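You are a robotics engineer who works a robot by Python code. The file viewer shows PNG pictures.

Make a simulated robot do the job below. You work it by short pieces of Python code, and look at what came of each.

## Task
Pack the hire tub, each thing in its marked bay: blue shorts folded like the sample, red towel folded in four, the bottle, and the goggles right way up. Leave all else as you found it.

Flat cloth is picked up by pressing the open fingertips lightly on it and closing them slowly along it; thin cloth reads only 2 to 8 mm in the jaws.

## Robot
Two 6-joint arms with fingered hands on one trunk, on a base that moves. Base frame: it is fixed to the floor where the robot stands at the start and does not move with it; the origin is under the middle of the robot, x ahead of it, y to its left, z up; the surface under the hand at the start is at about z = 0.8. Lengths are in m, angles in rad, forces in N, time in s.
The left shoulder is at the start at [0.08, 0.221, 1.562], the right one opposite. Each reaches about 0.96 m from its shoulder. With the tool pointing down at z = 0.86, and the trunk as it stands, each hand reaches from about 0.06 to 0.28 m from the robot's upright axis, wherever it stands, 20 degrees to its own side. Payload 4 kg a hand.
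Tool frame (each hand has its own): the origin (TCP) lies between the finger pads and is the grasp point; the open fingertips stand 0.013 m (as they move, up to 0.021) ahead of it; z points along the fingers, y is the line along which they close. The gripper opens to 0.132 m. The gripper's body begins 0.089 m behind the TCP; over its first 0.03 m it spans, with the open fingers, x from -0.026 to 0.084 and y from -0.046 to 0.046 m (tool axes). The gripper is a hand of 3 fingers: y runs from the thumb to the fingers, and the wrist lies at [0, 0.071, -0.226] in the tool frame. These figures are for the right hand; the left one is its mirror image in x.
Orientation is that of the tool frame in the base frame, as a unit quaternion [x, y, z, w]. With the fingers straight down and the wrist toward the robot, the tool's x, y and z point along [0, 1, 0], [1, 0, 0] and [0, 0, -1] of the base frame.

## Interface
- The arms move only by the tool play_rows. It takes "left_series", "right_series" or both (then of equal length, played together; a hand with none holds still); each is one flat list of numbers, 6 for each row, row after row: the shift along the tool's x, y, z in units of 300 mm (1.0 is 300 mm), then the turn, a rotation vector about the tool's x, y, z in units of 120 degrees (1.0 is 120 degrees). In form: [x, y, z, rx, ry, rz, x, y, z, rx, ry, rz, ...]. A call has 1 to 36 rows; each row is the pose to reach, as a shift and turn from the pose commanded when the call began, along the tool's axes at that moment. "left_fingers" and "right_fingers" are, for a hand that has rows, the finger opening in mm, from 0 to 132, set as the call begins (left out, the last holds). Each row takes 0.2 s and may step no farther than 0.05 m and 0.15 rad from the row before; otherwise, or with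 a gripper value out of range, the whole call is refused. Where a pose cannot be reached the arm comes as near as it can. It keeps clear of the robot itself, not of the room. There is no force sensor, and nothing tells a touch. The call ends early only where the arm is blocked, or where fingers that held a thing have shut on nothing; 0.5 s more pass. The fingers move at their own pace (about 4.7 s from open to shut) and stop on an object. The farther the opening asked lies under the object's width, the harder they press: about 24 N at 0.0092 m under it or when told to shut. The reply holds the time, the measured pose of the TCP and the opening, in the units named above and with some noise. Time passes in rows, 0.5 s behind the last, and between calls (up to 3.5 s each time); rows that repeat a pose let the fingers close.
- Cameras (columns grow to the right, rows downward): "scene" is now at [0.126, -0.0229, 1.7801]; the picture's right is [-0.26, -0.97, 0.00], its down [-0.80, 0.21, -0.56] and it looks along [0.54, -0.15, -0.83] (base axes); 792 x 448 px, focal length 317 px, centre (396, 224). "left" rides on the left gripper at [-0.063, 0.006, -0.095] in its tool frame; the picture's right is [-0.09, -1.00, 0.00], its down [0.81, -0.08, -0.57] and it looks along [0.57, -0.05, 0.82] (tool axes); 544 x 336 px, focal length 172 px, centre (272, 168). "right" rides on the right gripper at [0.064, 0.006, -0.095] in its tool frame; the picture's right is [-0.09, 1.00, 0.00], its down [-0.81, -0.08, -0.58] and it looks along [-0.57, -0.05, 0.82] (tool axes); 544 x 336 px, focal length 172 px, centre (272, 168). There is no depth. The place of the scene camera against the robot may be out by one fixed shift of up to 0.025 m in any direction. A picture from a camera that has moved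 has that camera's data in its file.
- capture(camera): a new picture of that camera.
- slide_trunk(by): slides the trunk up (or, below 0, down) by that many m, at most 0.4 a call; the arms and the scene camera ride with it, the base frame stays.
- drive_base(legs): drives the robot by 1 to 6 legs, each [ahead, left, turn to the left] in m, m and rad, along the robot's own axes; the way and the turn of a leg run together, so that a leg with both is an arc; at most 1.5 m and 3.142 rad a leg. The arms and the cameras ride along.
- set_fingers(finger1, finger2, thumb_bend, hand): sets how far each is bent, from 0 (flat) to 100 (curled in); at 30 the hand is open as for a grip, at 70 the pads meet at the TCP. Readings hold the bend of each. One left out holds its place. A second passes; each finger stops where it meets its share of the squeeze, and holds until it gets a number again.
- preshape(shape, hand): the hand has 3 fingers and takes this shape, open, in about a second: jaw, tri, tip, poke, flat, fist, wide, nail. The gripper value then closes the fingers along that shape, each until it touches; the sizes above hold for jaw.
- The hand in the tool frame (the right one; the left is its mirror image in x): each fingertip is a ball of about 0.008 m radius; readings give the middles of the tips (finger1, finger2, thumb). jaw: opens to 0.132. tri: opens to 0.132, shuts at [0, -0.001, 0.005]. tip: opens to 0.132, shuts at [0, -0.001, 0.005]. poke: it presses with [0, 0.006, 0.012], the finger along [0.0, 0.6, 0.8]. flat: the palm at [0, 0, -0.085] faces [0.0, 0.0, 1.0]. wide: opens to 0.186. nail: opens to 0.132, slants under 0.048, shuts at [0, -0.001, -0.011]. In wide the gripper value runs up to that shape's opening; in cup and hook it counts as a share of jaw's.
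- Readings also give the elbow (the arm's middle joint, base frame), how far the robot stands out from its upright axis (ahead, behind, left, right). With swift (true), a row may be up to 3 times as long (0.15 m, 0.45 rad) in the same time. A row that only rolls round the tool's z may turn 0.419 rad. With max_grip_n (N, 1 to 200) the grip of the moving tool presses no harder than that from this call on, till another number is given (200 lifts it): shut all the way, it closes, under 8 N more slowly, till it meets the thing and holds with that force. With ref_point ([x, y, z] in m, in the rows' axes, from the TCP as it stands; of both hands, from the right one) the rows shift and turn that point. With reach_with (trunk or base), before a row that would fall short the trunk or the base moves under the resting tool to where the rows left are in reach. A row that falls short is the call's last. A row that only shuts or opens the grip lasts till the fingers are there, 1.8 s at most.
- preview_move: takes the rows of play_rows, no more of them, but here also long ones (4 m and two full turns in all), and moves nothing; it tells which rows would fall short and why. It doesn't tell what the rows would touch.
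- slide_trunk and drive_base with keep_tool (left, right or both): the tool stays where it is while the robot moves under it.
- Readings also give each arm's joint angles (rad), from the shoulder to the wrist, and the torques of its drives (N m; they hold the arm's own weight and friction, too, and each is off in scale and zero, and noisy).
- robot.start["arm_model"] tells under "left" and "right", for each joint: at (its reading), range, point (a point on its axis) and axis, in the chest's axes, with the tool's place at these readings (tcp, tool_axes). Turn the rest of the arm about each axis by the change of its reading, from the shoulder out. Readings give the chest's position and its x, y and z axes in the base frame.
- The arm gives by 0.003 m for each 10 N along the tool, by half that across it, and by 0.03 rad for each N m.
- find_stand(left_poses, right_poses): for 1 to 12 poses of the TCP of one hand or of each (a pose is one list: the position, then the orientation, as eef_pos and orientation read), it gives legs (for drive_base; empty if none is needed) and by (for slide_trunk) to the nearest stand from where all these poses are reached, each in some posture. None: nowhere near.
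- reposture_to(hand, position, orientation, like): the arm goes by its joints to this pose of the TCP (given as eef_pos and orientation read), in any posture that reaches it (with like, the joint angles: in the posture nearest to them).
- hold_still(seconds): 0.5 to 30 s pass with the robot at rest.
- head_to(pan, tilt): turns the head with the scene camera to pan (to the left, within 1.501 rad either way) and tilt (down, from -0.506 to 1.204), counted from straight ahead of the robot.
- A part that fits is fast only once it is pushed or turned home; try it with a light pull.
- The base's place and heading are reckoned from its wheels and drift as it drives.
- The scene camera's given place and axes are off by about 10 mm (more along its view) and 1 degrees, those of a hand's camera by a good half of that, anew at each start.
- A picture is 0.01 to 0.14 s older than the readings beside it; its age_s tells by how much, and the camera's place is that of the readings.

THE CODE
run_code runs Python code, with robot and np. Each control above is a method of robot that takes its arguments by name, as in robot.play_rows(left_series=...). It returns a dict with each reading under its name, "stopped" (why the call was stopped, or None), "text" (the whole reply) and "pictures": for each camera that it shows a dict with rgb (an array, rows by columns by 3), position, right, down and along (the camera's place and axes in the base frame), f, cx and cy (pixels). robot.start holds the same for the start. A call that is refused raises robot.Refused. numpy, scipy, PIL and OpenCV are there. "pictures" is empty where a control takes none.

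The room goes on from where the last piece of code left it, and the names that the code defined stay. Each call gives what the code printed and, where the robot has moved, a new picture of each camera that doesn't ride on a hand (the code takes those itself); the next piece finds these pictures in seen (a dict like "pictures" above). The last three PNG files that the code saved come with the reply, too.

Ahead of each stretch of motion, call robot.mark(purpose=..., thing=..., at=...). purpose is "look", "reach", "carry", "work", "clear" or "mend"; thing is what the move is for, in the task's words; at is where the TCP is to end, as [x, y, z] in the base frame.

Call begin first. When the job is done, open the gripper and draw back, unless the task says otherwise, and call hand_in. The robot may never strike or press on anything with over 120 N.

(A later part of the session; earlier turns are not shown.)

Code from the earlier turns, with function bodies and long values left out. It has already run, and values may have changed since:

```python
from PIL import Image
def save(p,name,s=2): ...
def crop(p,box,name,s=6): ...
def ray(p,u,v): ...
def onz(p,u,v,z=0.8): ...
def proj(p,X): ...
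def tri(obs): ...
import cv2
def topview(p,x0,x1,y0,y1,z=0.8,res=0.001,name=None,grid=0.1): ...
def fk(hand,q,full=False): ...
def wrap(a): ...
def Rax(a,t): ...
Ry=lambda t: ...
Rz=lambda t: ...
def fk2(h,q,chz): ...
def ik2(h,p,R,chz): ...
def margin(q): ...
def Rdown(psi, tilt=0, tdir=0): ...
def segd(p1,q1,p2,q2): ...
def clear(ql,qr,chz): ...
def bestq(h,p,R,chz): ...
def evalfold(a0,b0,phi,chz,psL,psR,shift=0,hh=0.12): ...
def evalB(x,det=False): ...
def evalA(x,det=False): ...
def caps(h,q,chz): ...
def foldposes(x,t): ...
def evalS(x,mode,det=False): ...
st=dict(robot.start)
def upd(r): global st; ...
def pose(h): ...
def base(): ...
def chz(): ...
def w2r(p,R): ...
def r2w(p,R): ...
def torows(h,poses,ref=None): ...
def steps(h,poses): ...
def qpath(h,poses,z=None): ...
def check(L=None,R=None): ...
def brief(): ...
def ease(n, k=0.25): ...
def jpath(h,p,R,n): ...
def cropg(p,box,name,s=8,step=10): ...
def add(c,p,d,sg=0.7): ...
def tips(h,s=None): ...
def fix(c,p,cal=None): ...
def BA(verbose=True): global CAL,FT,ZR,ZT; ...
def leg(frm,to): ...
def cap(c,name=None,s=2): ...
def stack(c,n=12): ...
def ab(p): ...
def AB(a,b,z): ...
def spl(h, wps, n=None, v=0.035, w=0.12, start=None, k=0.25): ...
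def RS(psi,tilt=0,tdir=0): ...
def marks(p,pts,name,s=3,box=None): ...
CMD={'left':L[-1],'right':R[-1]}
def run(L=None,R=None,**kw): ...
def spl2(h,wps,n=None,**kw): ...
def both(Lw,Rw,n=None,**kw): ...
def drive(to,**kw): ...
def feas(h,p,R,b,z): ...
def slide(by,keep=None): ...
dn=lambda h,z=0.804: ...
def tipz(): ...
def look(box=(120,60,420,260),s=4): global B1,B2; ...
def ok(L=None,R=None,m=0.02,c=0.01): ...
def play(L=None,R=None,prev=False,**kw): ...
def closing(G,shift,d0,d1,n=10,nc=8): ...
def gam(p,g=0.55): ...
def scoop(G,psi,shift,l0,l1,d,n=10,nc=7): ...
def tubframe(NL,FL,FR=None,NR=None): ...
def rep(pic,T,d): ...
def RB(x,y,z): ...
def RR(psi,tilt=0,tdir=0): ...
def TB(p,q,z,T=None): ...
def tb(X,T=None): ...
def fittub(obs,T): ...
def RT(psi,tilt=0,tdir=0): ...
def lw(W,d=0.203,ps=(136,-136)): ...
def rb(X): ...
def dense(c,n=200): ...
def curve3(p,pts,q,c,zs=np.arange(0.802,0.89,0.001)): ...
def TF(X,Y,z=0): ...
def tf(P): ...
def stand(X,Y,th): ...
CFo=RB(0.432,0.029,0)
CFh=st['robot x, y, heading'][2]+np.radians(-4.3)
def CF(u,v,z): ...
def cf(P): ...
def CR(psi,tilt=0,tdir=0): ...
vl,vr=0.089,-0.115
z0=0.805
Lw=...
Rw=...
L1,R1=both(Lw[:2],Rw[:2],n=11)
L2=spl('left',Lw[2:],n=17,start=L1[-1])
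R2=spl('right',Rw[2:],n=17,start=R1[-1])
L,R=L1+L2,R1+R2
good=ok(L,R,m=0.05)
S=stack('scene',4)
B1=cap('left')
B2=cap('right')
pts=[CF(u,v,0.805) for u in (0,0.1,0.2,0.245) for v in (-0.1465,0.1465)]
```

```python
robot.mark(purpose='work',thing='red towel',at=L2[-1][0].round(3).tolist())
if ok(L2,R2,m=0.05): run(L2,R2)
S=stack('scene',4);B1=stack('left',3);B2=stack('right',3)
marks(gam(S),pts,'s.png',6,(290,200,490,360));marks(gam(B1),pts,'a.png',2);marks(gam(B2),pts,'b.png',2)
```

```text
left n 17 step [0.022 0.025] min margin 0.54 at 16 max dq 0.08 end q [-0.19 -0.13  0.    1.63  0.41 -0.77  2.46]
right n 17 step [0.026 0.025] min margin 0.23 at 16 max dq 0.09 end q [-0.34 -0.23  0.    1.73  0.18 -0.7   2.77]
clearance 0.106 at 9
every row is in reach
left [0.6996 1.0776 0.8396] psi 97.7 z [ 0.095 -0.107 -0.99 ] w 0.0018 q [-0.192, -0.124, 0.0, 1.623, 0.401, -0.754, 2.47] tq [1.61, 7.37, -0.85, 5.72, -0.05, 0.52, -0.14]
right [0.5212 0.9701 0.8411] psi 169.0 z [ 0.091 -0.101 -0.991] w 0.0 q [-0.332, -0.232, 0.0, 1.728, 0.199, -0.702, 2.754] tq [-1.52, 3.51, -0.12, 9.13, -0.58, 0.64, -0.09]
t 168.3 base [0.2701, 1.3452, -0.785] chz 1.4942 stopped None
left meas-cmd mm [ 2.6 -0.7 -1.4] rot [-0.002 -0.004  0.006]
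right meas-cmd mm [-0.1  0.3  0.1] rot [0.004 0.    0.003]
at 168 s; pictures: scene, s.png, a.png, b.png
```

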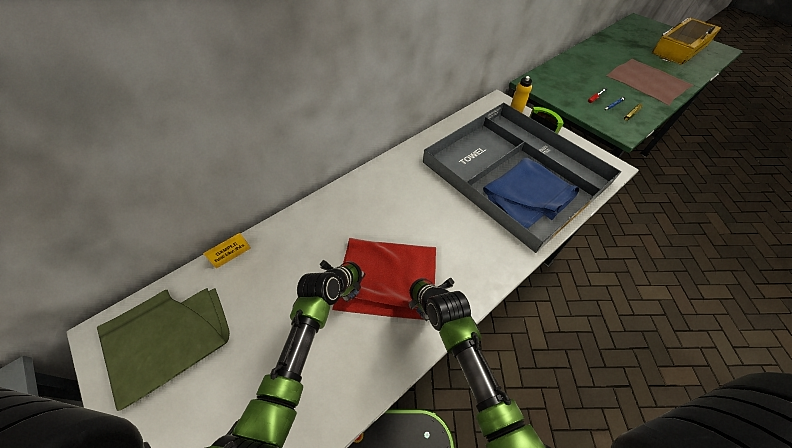

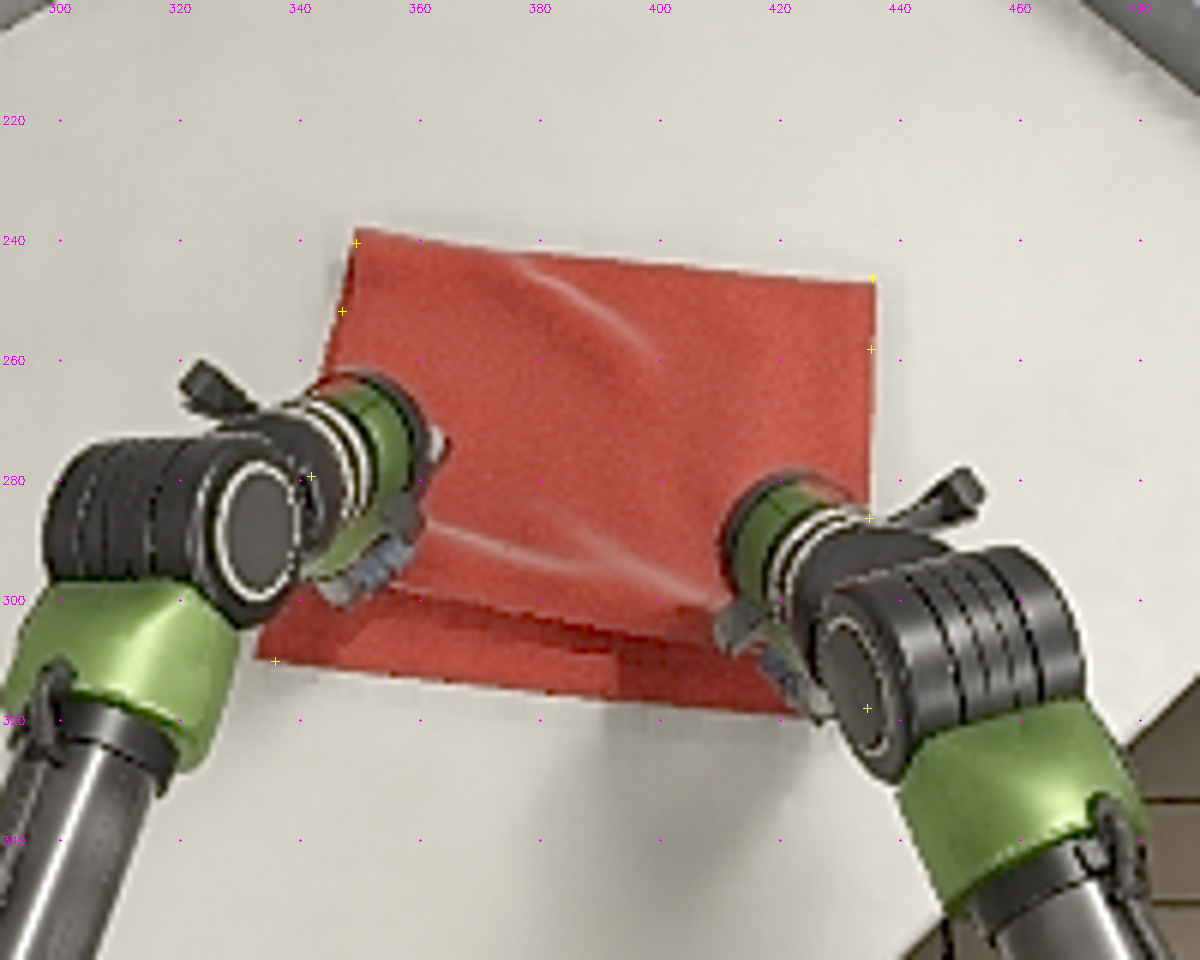

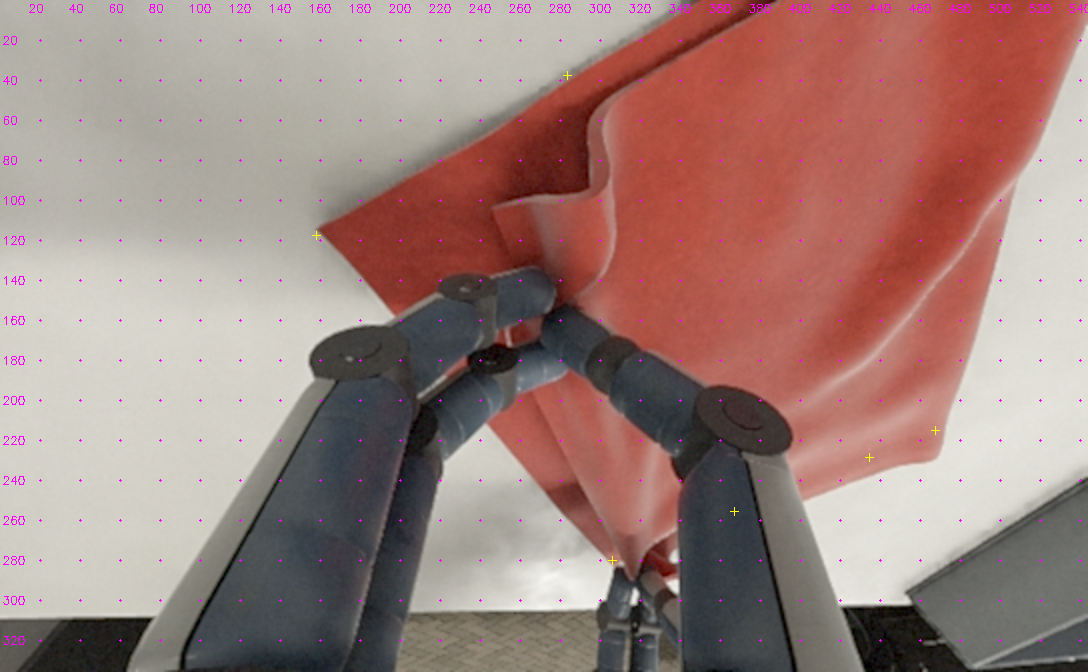

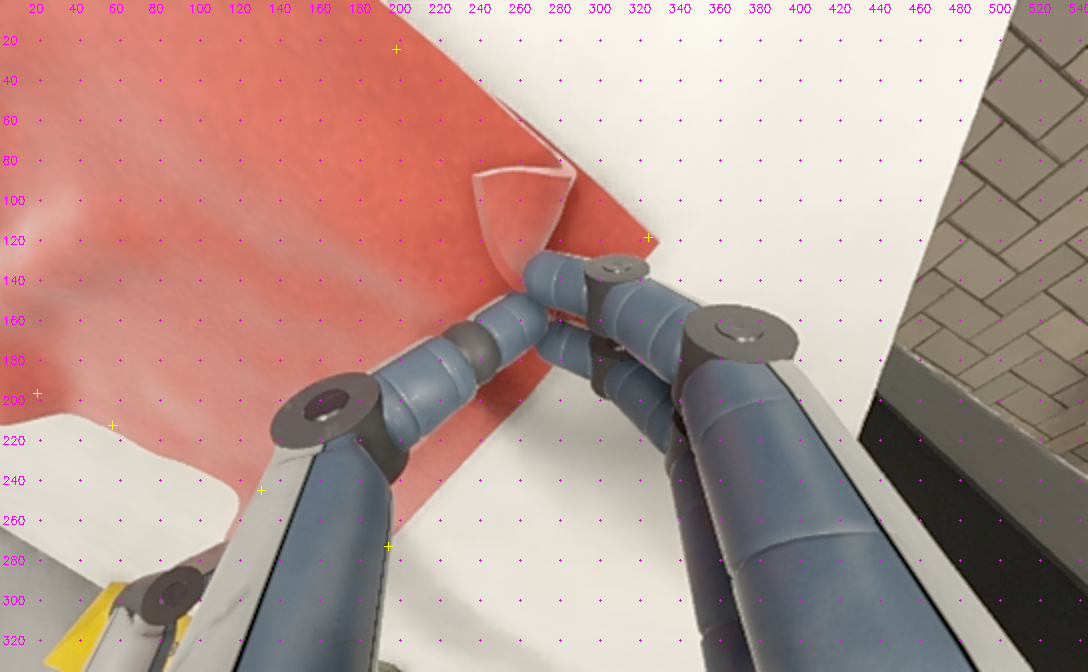

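```python
def fview(p,F,u0,u1,v0,v1,z,name=None,res=0.0004,grid=0.05):
    us=np.arange(u1,u0,-res);vs=np.arange(v1,v0,-res);U_,V_=np.meshgrid(us,vs,indexing='ij')
    o=F(0,0,z);eu=F(1,0,z)-o;ev=F(0,1,z)-o
    D=o+U_[...,None]*eu+V_[...,None]*ev-p['position'];zz=D@p['along']
    u=p['cx']+p['f']*(D@p['right'])/zz;v=p['cy']+p['f']*(D@p['down'])/zz;u[zz<=0]=-10
    g=cv2.remap(p['rgb'],(u-0.5).astype(np.float32),(v-0.5).astype(np.float32),cv2.INTER_CUBIC);ov=g.copy()
    for x in np.arange(np.ceil(u0/grid)*grid,u1,grid):
        r=int(round((u1-x)/res));cv2.line(ov,(0,r),(g.shape[1],r),(255,255,0),1)
    for y in np.arange(np.ceil(v0/grid)*grid,v1,grid):
        c=int(round((v1-y)/res));cv2.line(ov,(c,0),(c,g.shape[0]),(255,255,0),1)
    g=cv2.addWeighted(g,0.7,ov,0.3,0)
    for x in np.arange(np.ceil(u0/grid)*grid,u1,grid): cv2.putText(g,'%.2f'%x,(2,int((u1-x)/res)-2),0,0.45,(255,0,255),1)
    for y in np.arange(np.ceil(v0/grid)*grid,v1,grid): cv2.putText(g,'%.2f'%y,(int((v1-y)/res)+2,12),0,0.45,(255,0,255),1)
    if name: Image.fromarray(g).save(name)
    return g
fview(gam(B1,0.7),CF,-0.04,0.28,-0.2,0.2,0.806,'a.png');fview(gam(B2,0.7),CF,-0.04,0.28,-0.2,0.2,0.806,'b.png')
Image.fromarray(np.hstack([np.array(Image.fromarray(gam(B1,0.7)['rgb']).crop((220,20,360,200)).resize((840,1080),Image.BICUBIC)),np.array(Image.fromarray(gam(B2,0.9)['rgb']).crop((210,20,350,200)).resize((840,1080),Image.BICUBIC))])).save('s.png')
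for z in (0.81,0.82,0.83,0.84,0.85):
    print(z,'L corner',cf(onz(B1,247,103,z)).round(3),'L bump',cf(onz(B1,298,95,z)).round(3),'R corner',cf(onz(B2,237,87,z)).round(3),'R bend',cf(onz(B2,287,86,z)).round(3))
```

```text
0.81 L corner [0.06  0.125 0.81 ] L bump [0.094 0.113 0.81 ] R corner [ 0.063 -0.13   0.81 ] R bend [ 0.035 -0.15   0.81 ]
0.82 L corner [0.061 0.127 0.82 ] L bump [0.092 0.115 0.82 ] R corner [ 0.061 -0.133  0.82 ] R bend [ 0.035 -0.151  0.82 ]
0.83 L corner [0.062 0.129 0.83 ] L bump [0.09  0.118 0.83 ] R corner [ 0.059 -0.135  0.83 ] R bend [ 0.035 -0.152  0.83 ]
0.84 L corner [0.063 0.13  0.84 ] L bump [0.089 0.121 0.84 ] R corner [ 0.057 -0.138  0.84 ] R bend [ 0.036 -0.153  0.84 ]
0.85 L corner [0.064 0.132 0.85 ] L bump [0.087 0.123 0.85 ] R corner [ 0.055 -0.141  0.85 ] R bend [ 0.036 -0.154  0.85 ]
at 168 s; pictures: a.png, b.png, s.png
```

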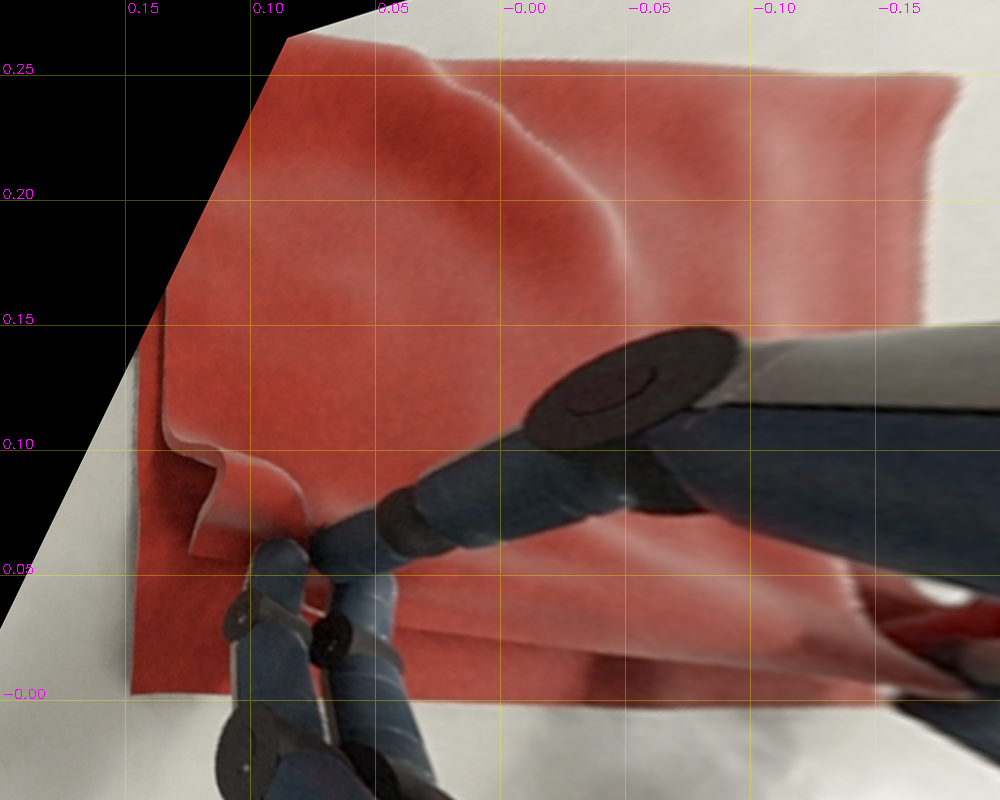

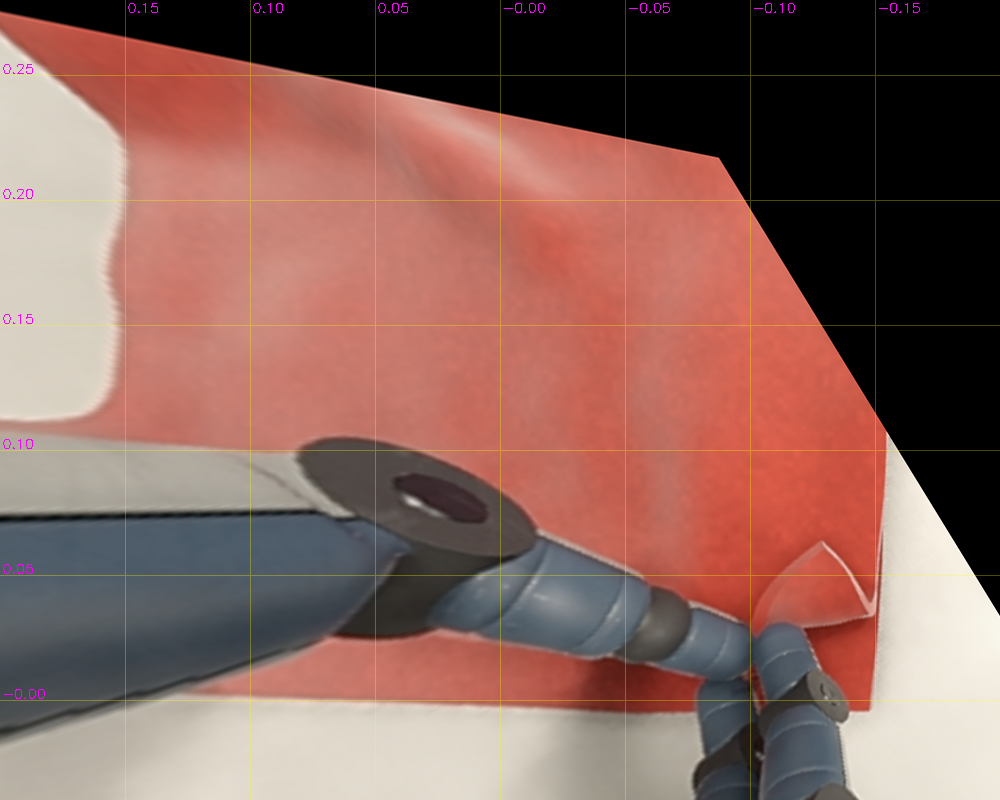

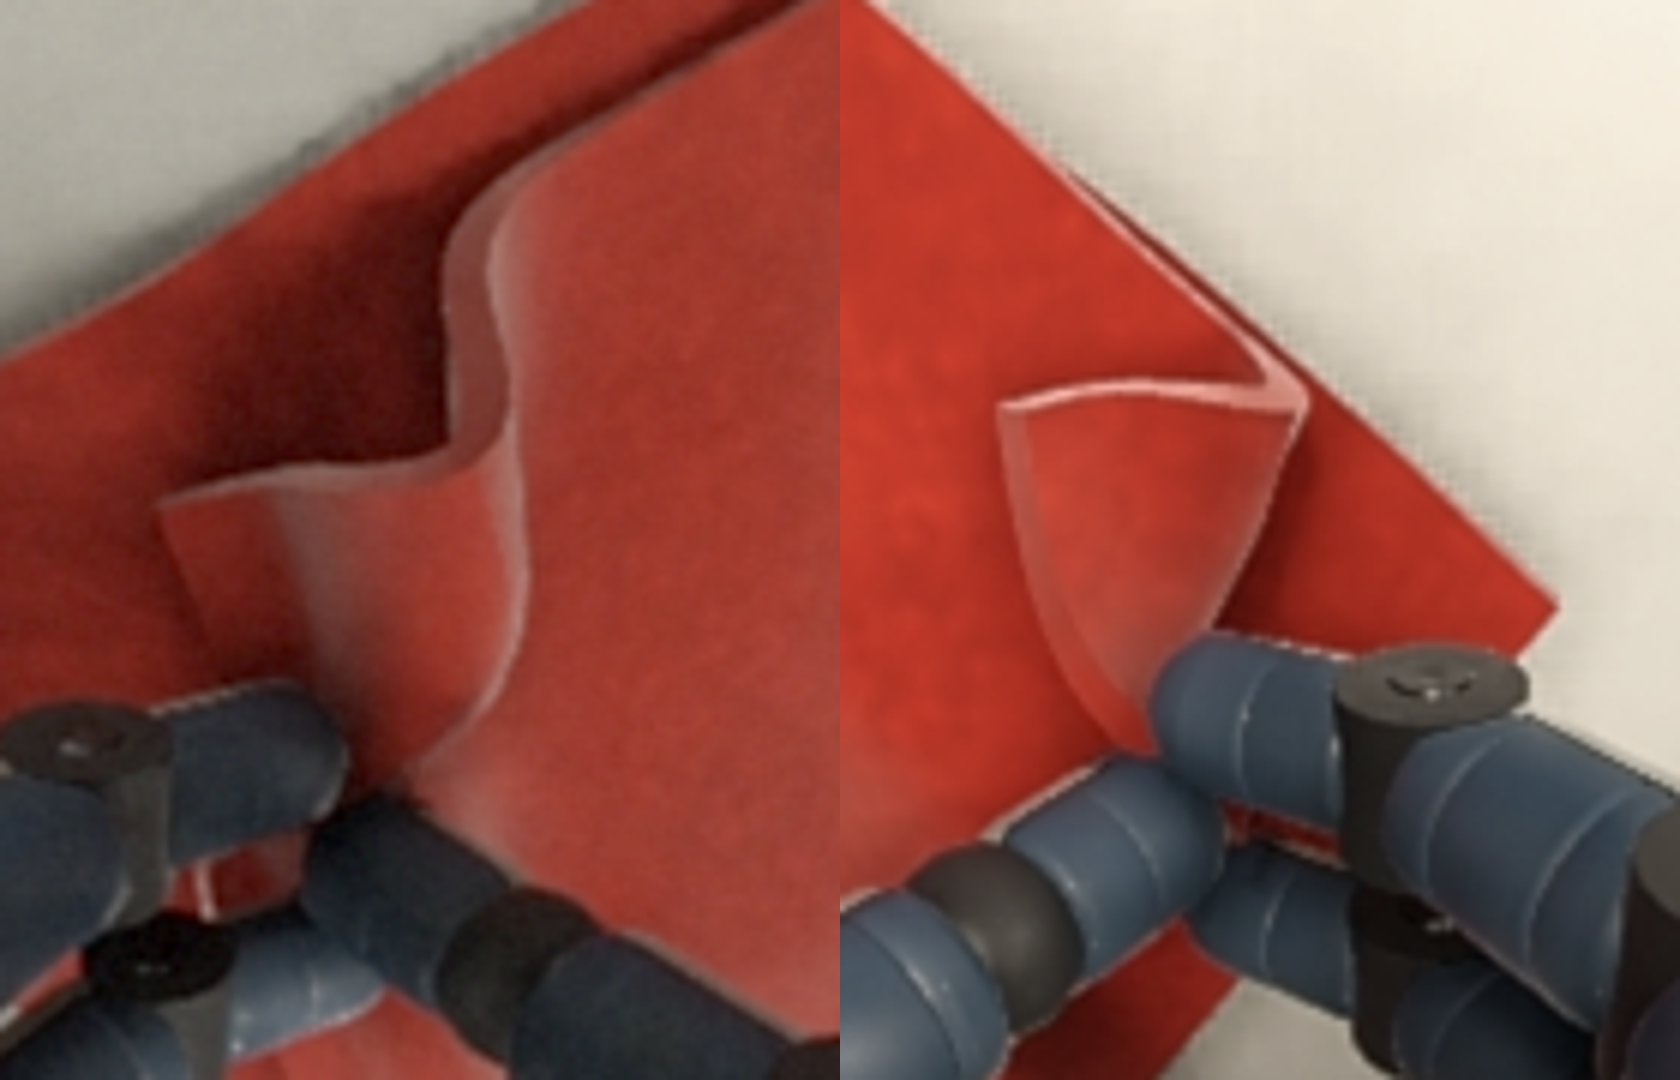

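```python
L,R=both([(CF(0.026,0.092,0.834),CR(149,28))],[(CF(0.014,-0.115,0.834),CR(-144,28))],n=5)
if ok(L,R,m=0.04):
    robot.mark(purpose='work',thing='red towel',at=L[-1][0].round(3).tolist())
    run(L,R)
    S=stack('scene',3);B1=stack('left',3);B2=stack('right',3)
    marks(gam(S),pts,'s.png',6,(290,200,490,360));marks(gam(B1),pts,'a.png',2);marks(gam(B2),pts,'b.png',2);tipz()
```

```text
left n 5 step [0.006 0.082] min margin 0.57 at 0 max dq 0.16 end q [-0.23 -0.33  0.    1.65  0.83 -0.27  1.97]
right n 5 step [0.002 0.082] min margin -0.12 at 3 max dq 6.07 end q [-0.48 -0.36  0.    1.68 -0.54 -0.22 -2.86]
clearance 0.107 at 0
right hand would fall short: row 5 (row 5: joint 6 at its end (1 is at the shoulder); short by 0.003 m and 0.052 rad; another posture of the arm reaches the last pose; with reach_with the robot looks for a place from which the rows are in reach)
at 168 s; pictures: scene
```

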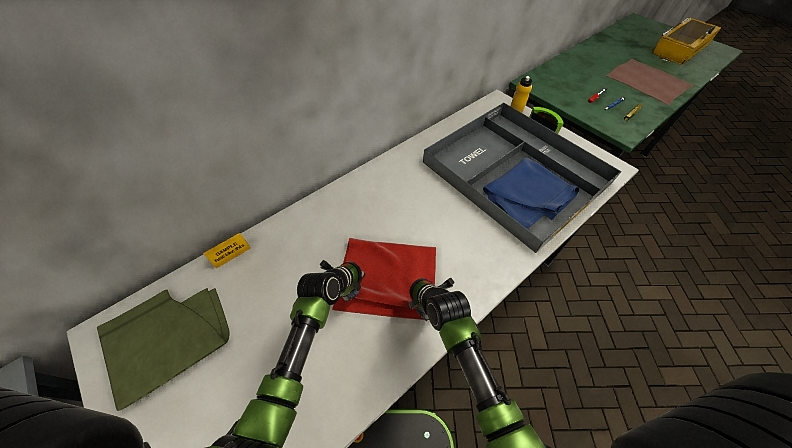

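```python
for psi,t,td in [(-142,18,0),(-142,22,20),(-142,25,35),(-146,25,35),(-150,25,35),(-150,25,45),(-155,25,45)]:
    q,m=bestq('right',*w2r(CF(0.014,-0.115,0.834),CR(psi,t,td)),chz());print(psi,t,td,q.round(2),round(m,2))
for psi,t,td in [(149,20,0),(149,20,-20),(149,15,20)]:
    q,m=bestq('left',*w2r(CF(0.026,0.092,0.834),CR(psi,t,td)),chz());print(psi,t,td,q.round(2),round(m,2))
```

```text
-142 18 0 [-0.41 -0.31  0.    1.72  0.04 -0.44  2.86] 0.14
-142 22 20 [-0.32 -0.35  0.    1.7   0.51 -0.33  2.43] 0.57
-142 25 35 [-0.22 -0.36  0.    1.68  1.   -0.38  1.99] 0.79
-146 25 35 [-0.24 -0.36  0.    1.68  0.92 -0.33  2.14] 0.79
-150 25 35 [-0.26 -0.36  0.    1.68  0.79 -0.27  2.32] 0.68
-150 25 45 [-0.2  -0.35  0.    1.68  0.94 -0.37  2.21] 0.79
-155 25 45 [-0.22 -0.35  0.    1.68  0.78 -0.31  2.44] 0.56
149 20 0 [-0.22 -0.29  0.    1.68  0.53 -0.45  2.31] 0.69
149 20 -20 [-0.12 -0.28  0.    1.66  0.82 -0.54  2.09] 0.87
149 15 20 [-0.28 -0.24  0.    1.69  0.22 -0.58  2.59] 0.41
at 168 s; pictures: none, as the robot has not moved
```

```python
L,R=both([(CF(0.026,0.092,0.834),CR(149,18,-10))],[(CF(0.014,-0.115,0.834),CR(-147,22,30))],n=4)
if ok(L,R,m=0.04):
    robot.mark(purpose='work',thing='red towel',at=L[-1][0].round(3).tolist())
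    run(L,R)
    S=stack('scene',3);B1=stack('left',3);B2=stack('right',3)
    fview(gam(S,0.7),CF,-0.04,0.28,-0.2,0.2,0.806,'s.png');marks(gam(B1),pts,'a.png',2);marks(gam(B2),pts,'b.png',2);tipz()
```

```text
left n 4 step [0.008 0.053] min margin 0.57 at 0 max dq 0.07 end q [-0.17 -0.27  0.    1.68  0.63 -0.52  2.24]
right n 4 step [0.003 0.084] min margin 0.26 at 0 max dq 0.14 end q [-0.28 -0.35  0.    1.7   0.58 -0.33  2.47]
clearance 0.114 at 0
every row is in reach
left [0.6847 1.0994 0.8328] psi 98.8 z [ 0.161 -0.264 -0.951] w 0.0018 q [-0.173, -0.267, 0.0, 1.669, 0.62, -0.518, 2.255] tq [1.2, 4.73, -0.9, 5.73, 0.05, 0.55, -0.05]
right [0.5174 0.9745 0.8345] psi 164.0 z [ 0.352 -0.119 -0.928] w 0.0 q [-0.274, -0.349, 0.0, 1.702, 0.606, -0.342, 2.44] tq [-1.85, 1.12, 0.03, 8.76, -0.31, 0.99, -0.09]
t 169.7 base [0.2701, 1.3452, -0.785] chz 1.4942 stopped None
left meas-cmd mm [ 2.3 -0.6 -1.2] rot [ 0.002 -0.003  0.003]
right meas-cmd mm [-0.   0.2  0.5] rot [0.004 0.002 0.005]
[[-0.0119, 0.0031, 0.0058], [0.0117, -0.0049, 0.0022], [0.0, -0.0098, 0.0007]] [[0.012, 0.0037, 0.0049], [-0.0123, 0.0035, 0.0039], [0.0002, -0.0059, 0.0024]]
[0.8198 0.8228 0.827 ] [0.8208 0.8214 0.8265]
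at 170 s; pictures: scene, s.png, a.png, b.png
```

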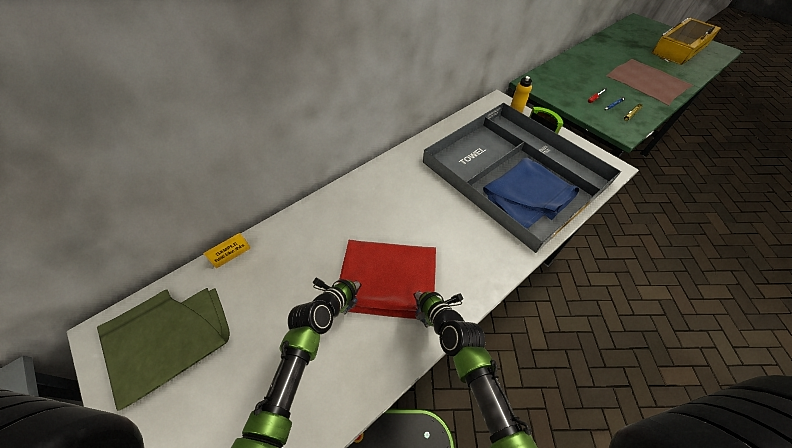

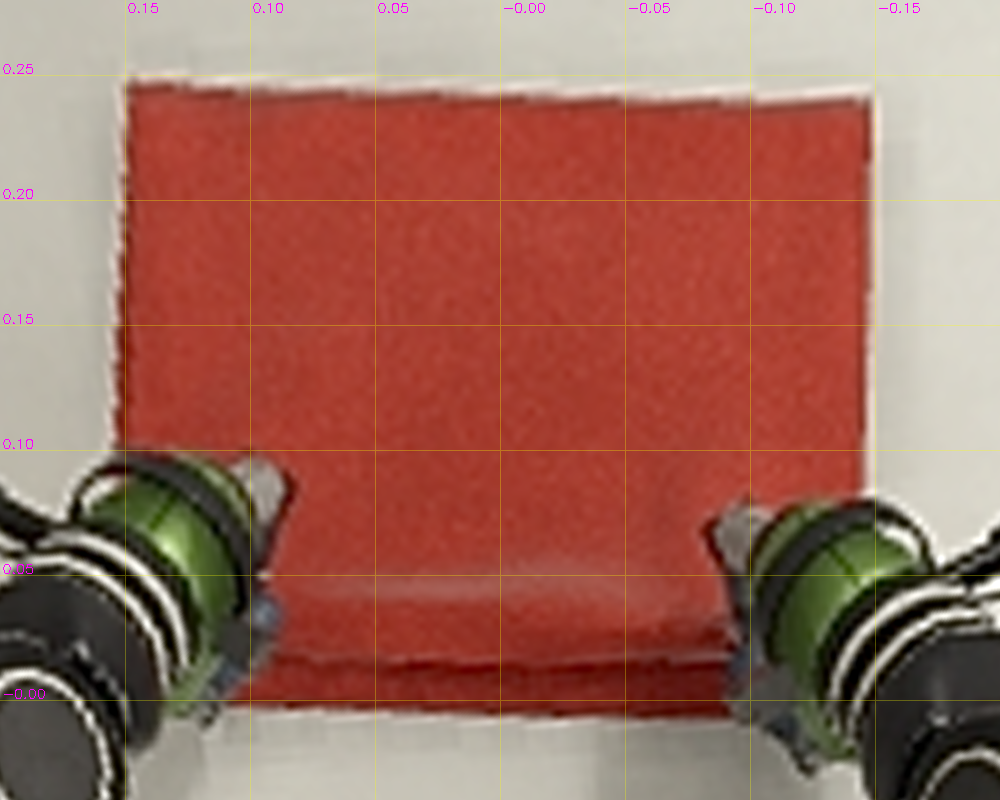

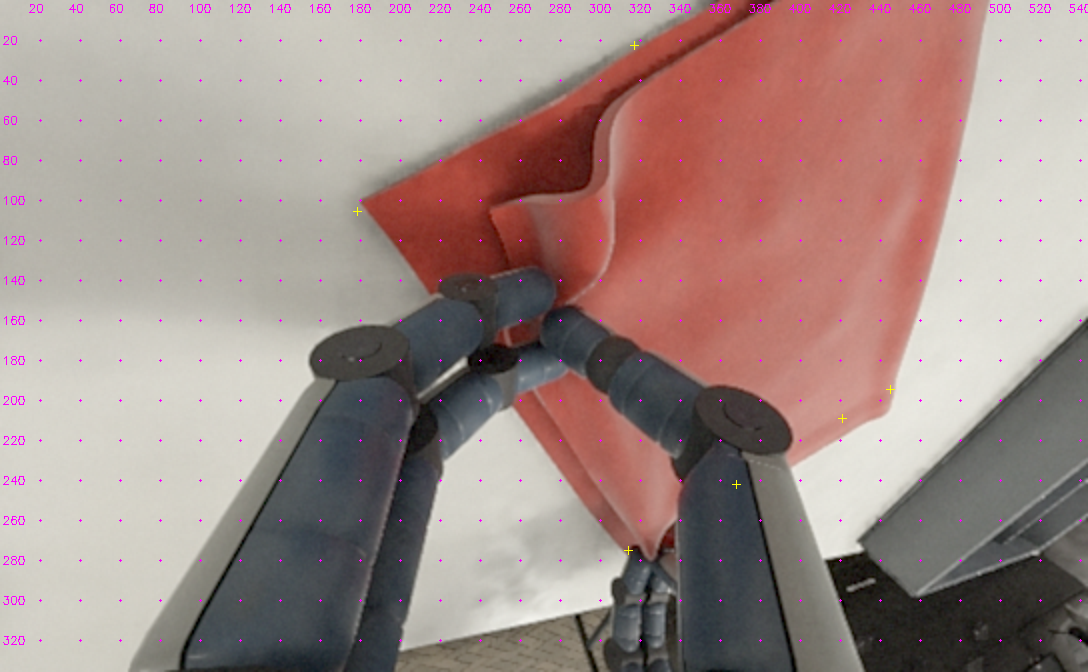

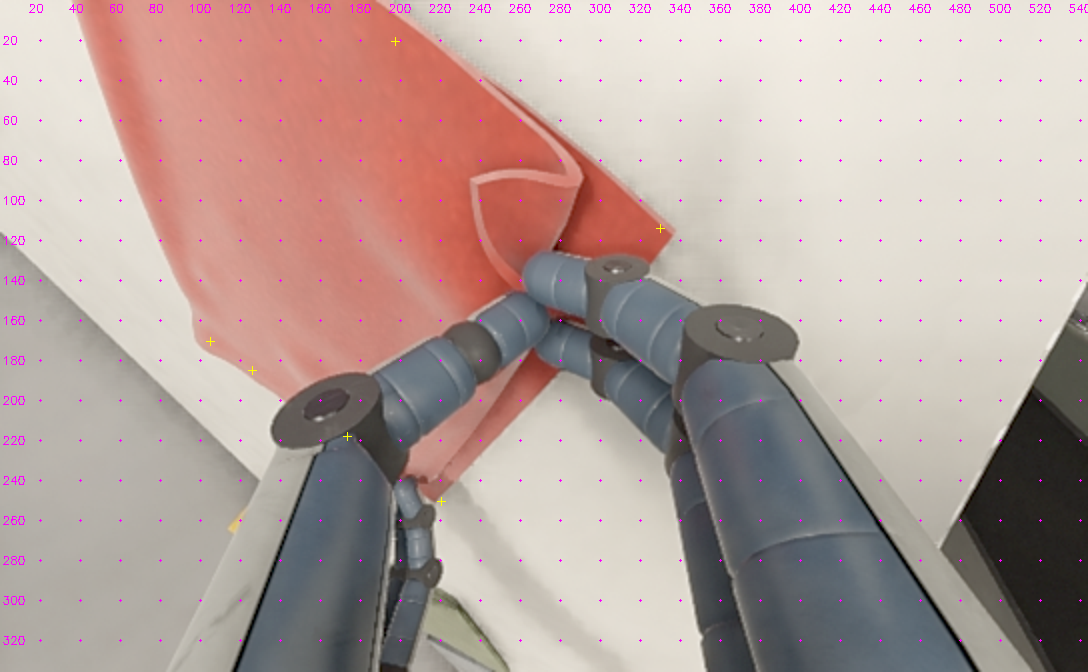

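```python
robot.mark(purpose='clear',thing='red towel',at=CMD['left'][0].round(3).tolist())
run([CMD['left']]*3,[CMD['right']]*3,lf=36,rf=36)
S=stack('scene',3);B1=stack('left',3);B2=stack('right',3)
fview(gam(S,0.7),CF,-0.04,0.28,-0.2,0.2,0.806,'s.png');marks(gam(B1),pts,'a.png',2);marks(gam(B2),pts,'b.png',2);tipz()
```

```text
left [0.6848 1.0994 0.8328] psi 98.8 z [ 0.161 -0.262 -0.952] w 0.0348 q [-0.171, -0.267, 0.0, 1.669, 0.62, -0.52, 2.255] tq [0.82, 4.91, -0.85, 5.93, 0.2, 0.53, 0.02]
right [0.5172 0.9747 0.8341] psi 164.0 z [ 0.351 -0.117 -0.929] w 0.0371 q [-0.274, -0.349, 0.0, 1.702, 0.607, -0.342, 2.438] tq [-1.69, 1.62, -0.49, 9.1, -0.19, 0.95, -0.1]
t 171.1 base [0.2701, 1.3452, -0.785] chz 1.4942 stopped None
left meas-cmd mm [ 2.4 -0.6 -1.2] rot [ 0.004 -0.003  0.003]
right meas-cmd mm [-0.2  0.4  0.1] rot [0.006 0.003 0.005]
[[-0.0127, 0.0263, 0.0055], [0.012, 0.0264, 0.0062], [0.0002, -0.0272, 0.0045]] [[0.012, 0.0271, 0.0047], [-0.0116, 0.0257, 0.0046], [0.0002, -0.027, 0.0031]]
[0.8135 0.81   0.8283] [0.8119 0.8122 0.8332]
at 171 s; pictures: scene, s.png, a.png, b.png
```

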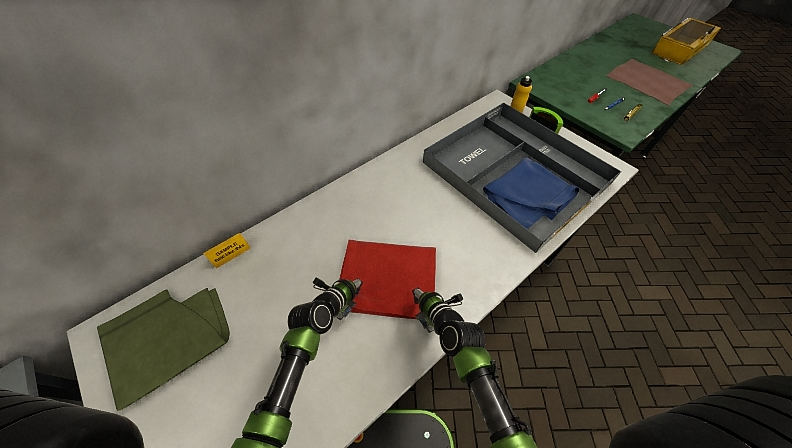

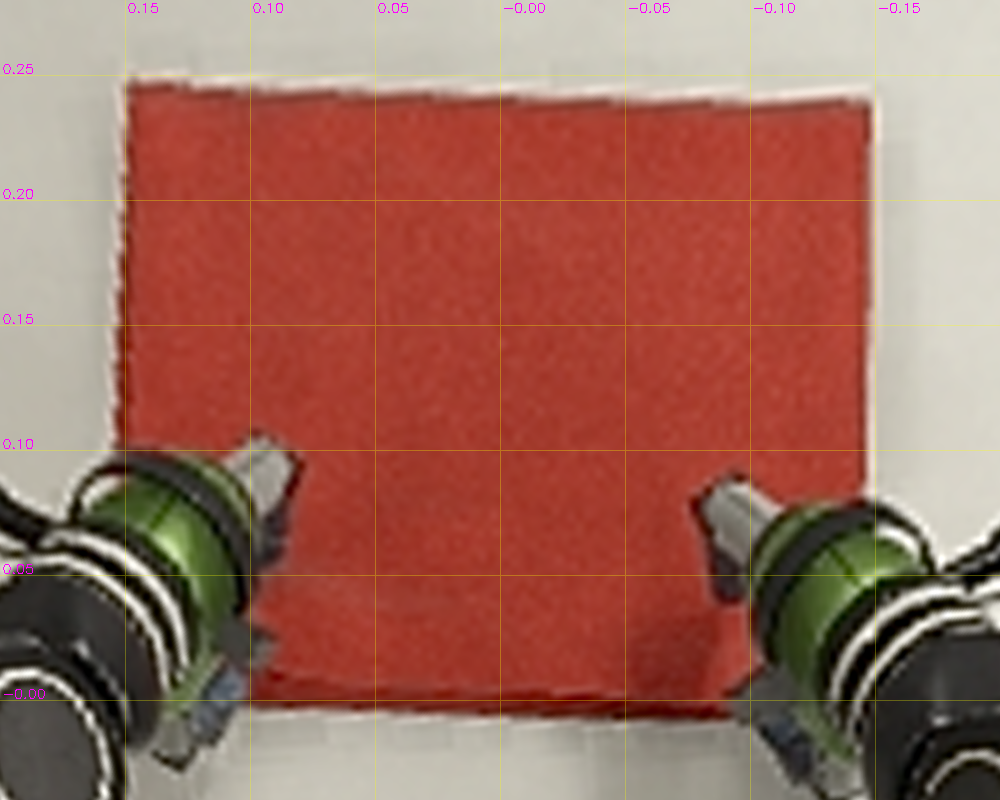

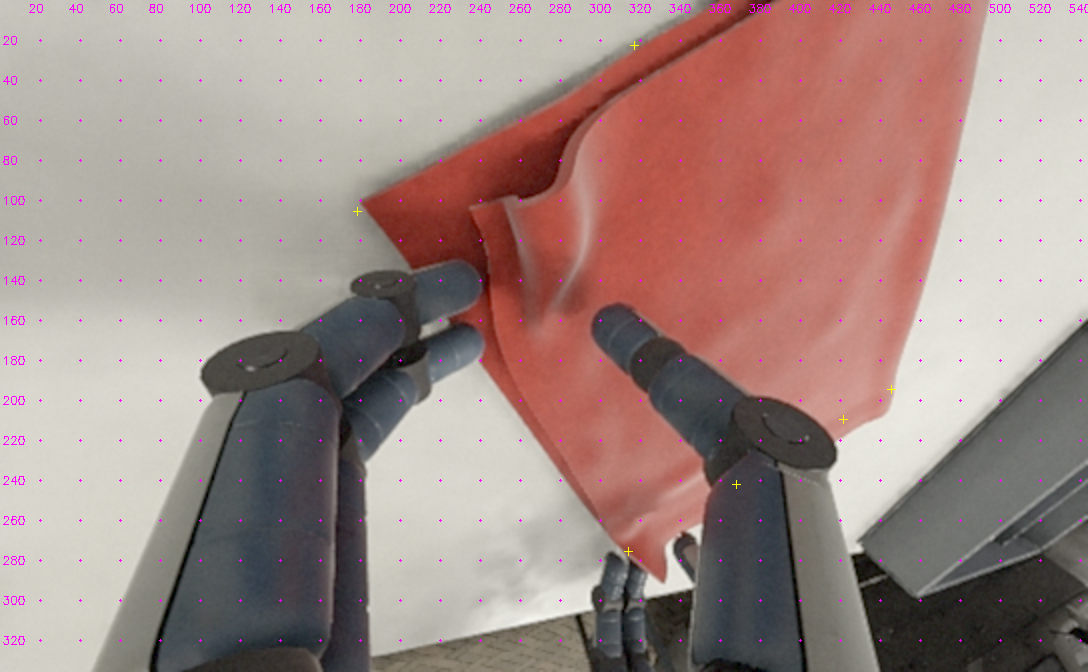

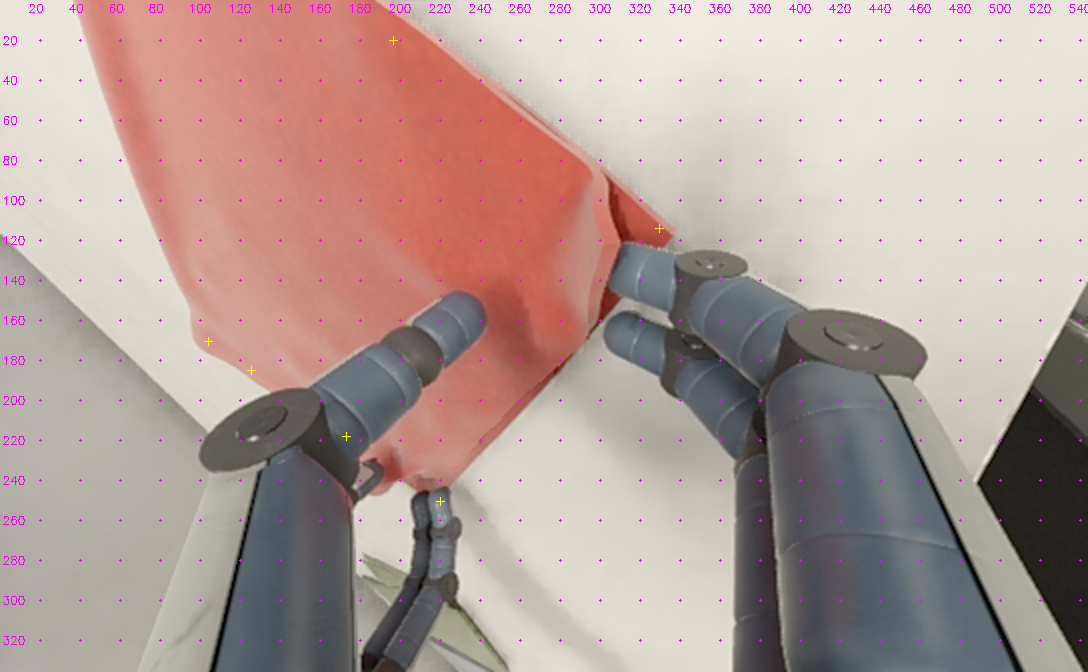

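```python
Lw=[(CF(0.023,0.114,0.8265),CR(147,3,-10)),(CF(-0.006,0.139,0.8255),CR(147,0)),(CF(-0.033,0.158,0.8255),CR(147,0))]
Rw=[(CF(0.003,-0.128,0.830),CR(-143,8,30)),(CF(-0.014,-0.143,0.826),CR(-141,0)),(CF(-0.035,-0.160,0.826),CR(-141,0))]
L1,R1=both(Lw,Rw,n=9)
L2=spl('left',[(CF(-0.04,0.168,0.87),CR(147,3)),(CF(0.04,0.17,1.02),CR(147,10))],n=7,start=L1[-1]);R2=spl('right',[(CF(-0.04,-0.168,0.87),CR(-141,3)),(CF(0.04,-0.17,1.02),CR(-141,10))],n=7,start=R1[-1])
L,R=L1+L2,R1+R2
if ok(L,R,m=0.04):
    robot.mark(purpose='clear',thing='red towel',at=L[-1][0].round(3).tolist())
    run(L,R)
    S=stack('scene',4);B1=stack('left',3);B2=stack('right',3)
    fview(gam(S,0.7),CF,-0.04,0.28,-0.2,0.2,0.806,'s.png');marks(gam(B1),[],'a.png',3,(120,60,520,336));marks(gam(B2),[],'b.png',3,(20,60,420,336))
```

```text
left n 16 step [0.039 0.066] min margin 0.41 at 14 max dq 0.11 end q [ 0.06 -0.14  0.    2.16  0.47 -1.31  2.44]
right n 16 step [0.039 0.063] min margin 0.34 at 15 max dq 0.12 end q [-0.14 -0.21  0.    2.23  0.28 -1.22  2.65]
clearance 0.142 at 0
every row is in reach
left [0.7523 1.1398 1.0192] psi 97.5 z [ 0.119 -0.131 -0.984] w 0.037 q [0.059, -0.14, 0.0, 2.157, 0.463, -1.297, 2.442] tq [0.89, 6.67, -0.89, 5.72, 0.32, 0.56, 0.01]
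right [0.4937 0.9187 1.0188] psi 170.3 z [ 0.109 -0.124 -0.986] w 0.0371 q [-0.134, -0.201, 0.0, 2.218, 0.291, -1.232, 2.642] tq [-1.7, 4.49, 0.04, 8.65, -0.28, 0.98, 0.01]
t 175.6 base [0.2701, 1.3452, -0.785] chz 1.4942 stopped None
left meas-cmd mm [ 1.6 -0.3 -0.8] rot [-0.    -0.005  0.006]
right meas-cmd mm [ 1.1 -0.1 -1.2] rot [0.007 0.004 0.005]
at 176 s; pictures: scene, s.png, a.png, b.png
```

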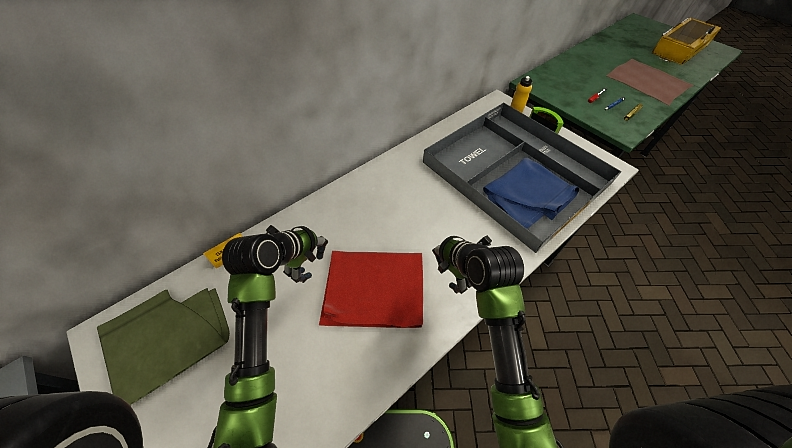

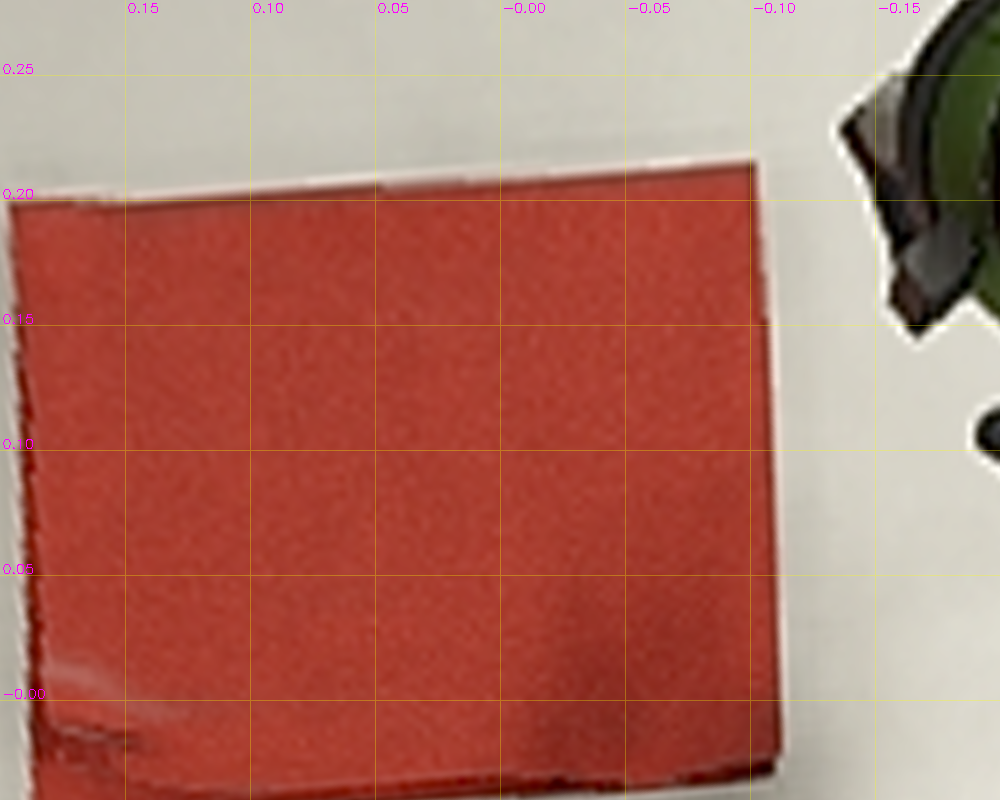

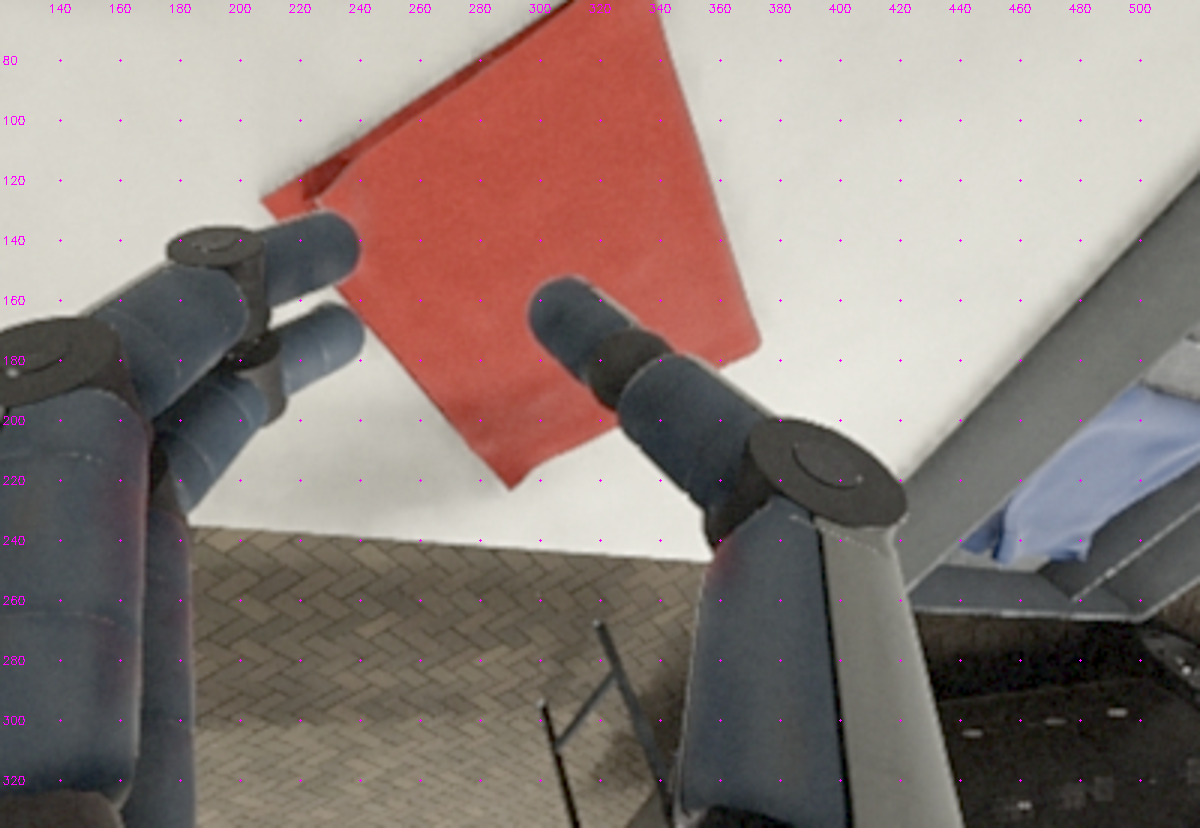

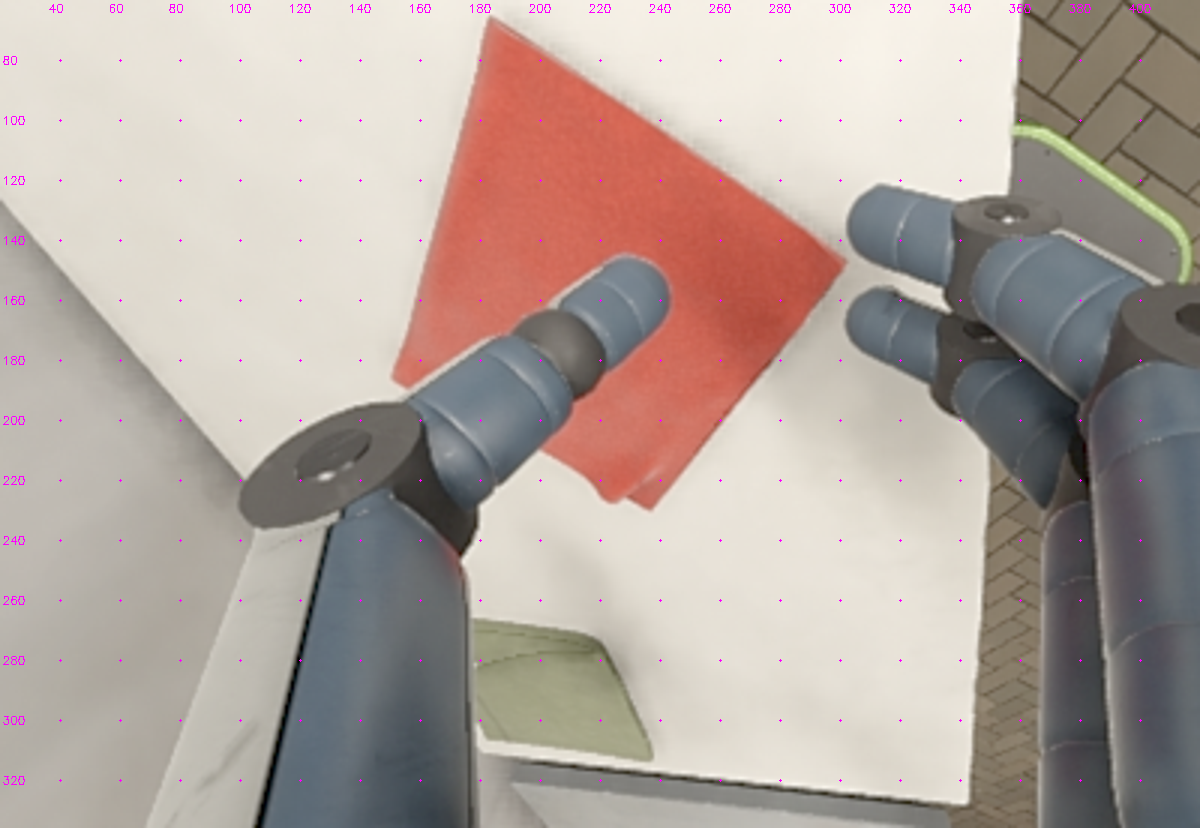

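```python
S=stack('scene',10);B1=stack('left',8);B2=stack('right',8)
fview(gam(S,0.7),CF,-0.08,0.24,-0.16,0.24,0.806,'s.png')
cropg(gam(B1,0.7),(195,95,275,175),'a.png',12,10);cropg(gam(B2,0.9),(195,180,275,245),'b.png',12,10)
for n,p,u,v in [('NL',B1,207,126.5),('NL',B2,237,230),('NR',B2,302,148),('NR',B1,290,223),('FR',B2,184,65.5),('FR',B1,374,174),('FL',B2,151,185)]: print(n,cf(onz(p,u,v,0.806)).round(3),tf(onz(p,u,v,0.806)).round(3))
```

```text
NL [-0.043  0.178  0.806] [ 0.291 -0.237  0.806]
NL [-0.043  0.179  0.806] [ 0.292 -0.237  0.806]
NR [-0.028 -0.117  0.806] [ 0.095 -0.458  0.806]
NR [-0.024 -0.137  0.806] [ 0.083 -0.475  0.806]
FR [ 0.217 -0.112  0.806] [ 0.272 -0.627  0.806]
FR [ 0.218 -0.113  0.806] [ 0.273 -0.628  0.806]
FL [0.204 0.191 0.806] [ 0.476 -0.402  0.806]
at 176 s; pictures: s.png, a.png, b.png
```

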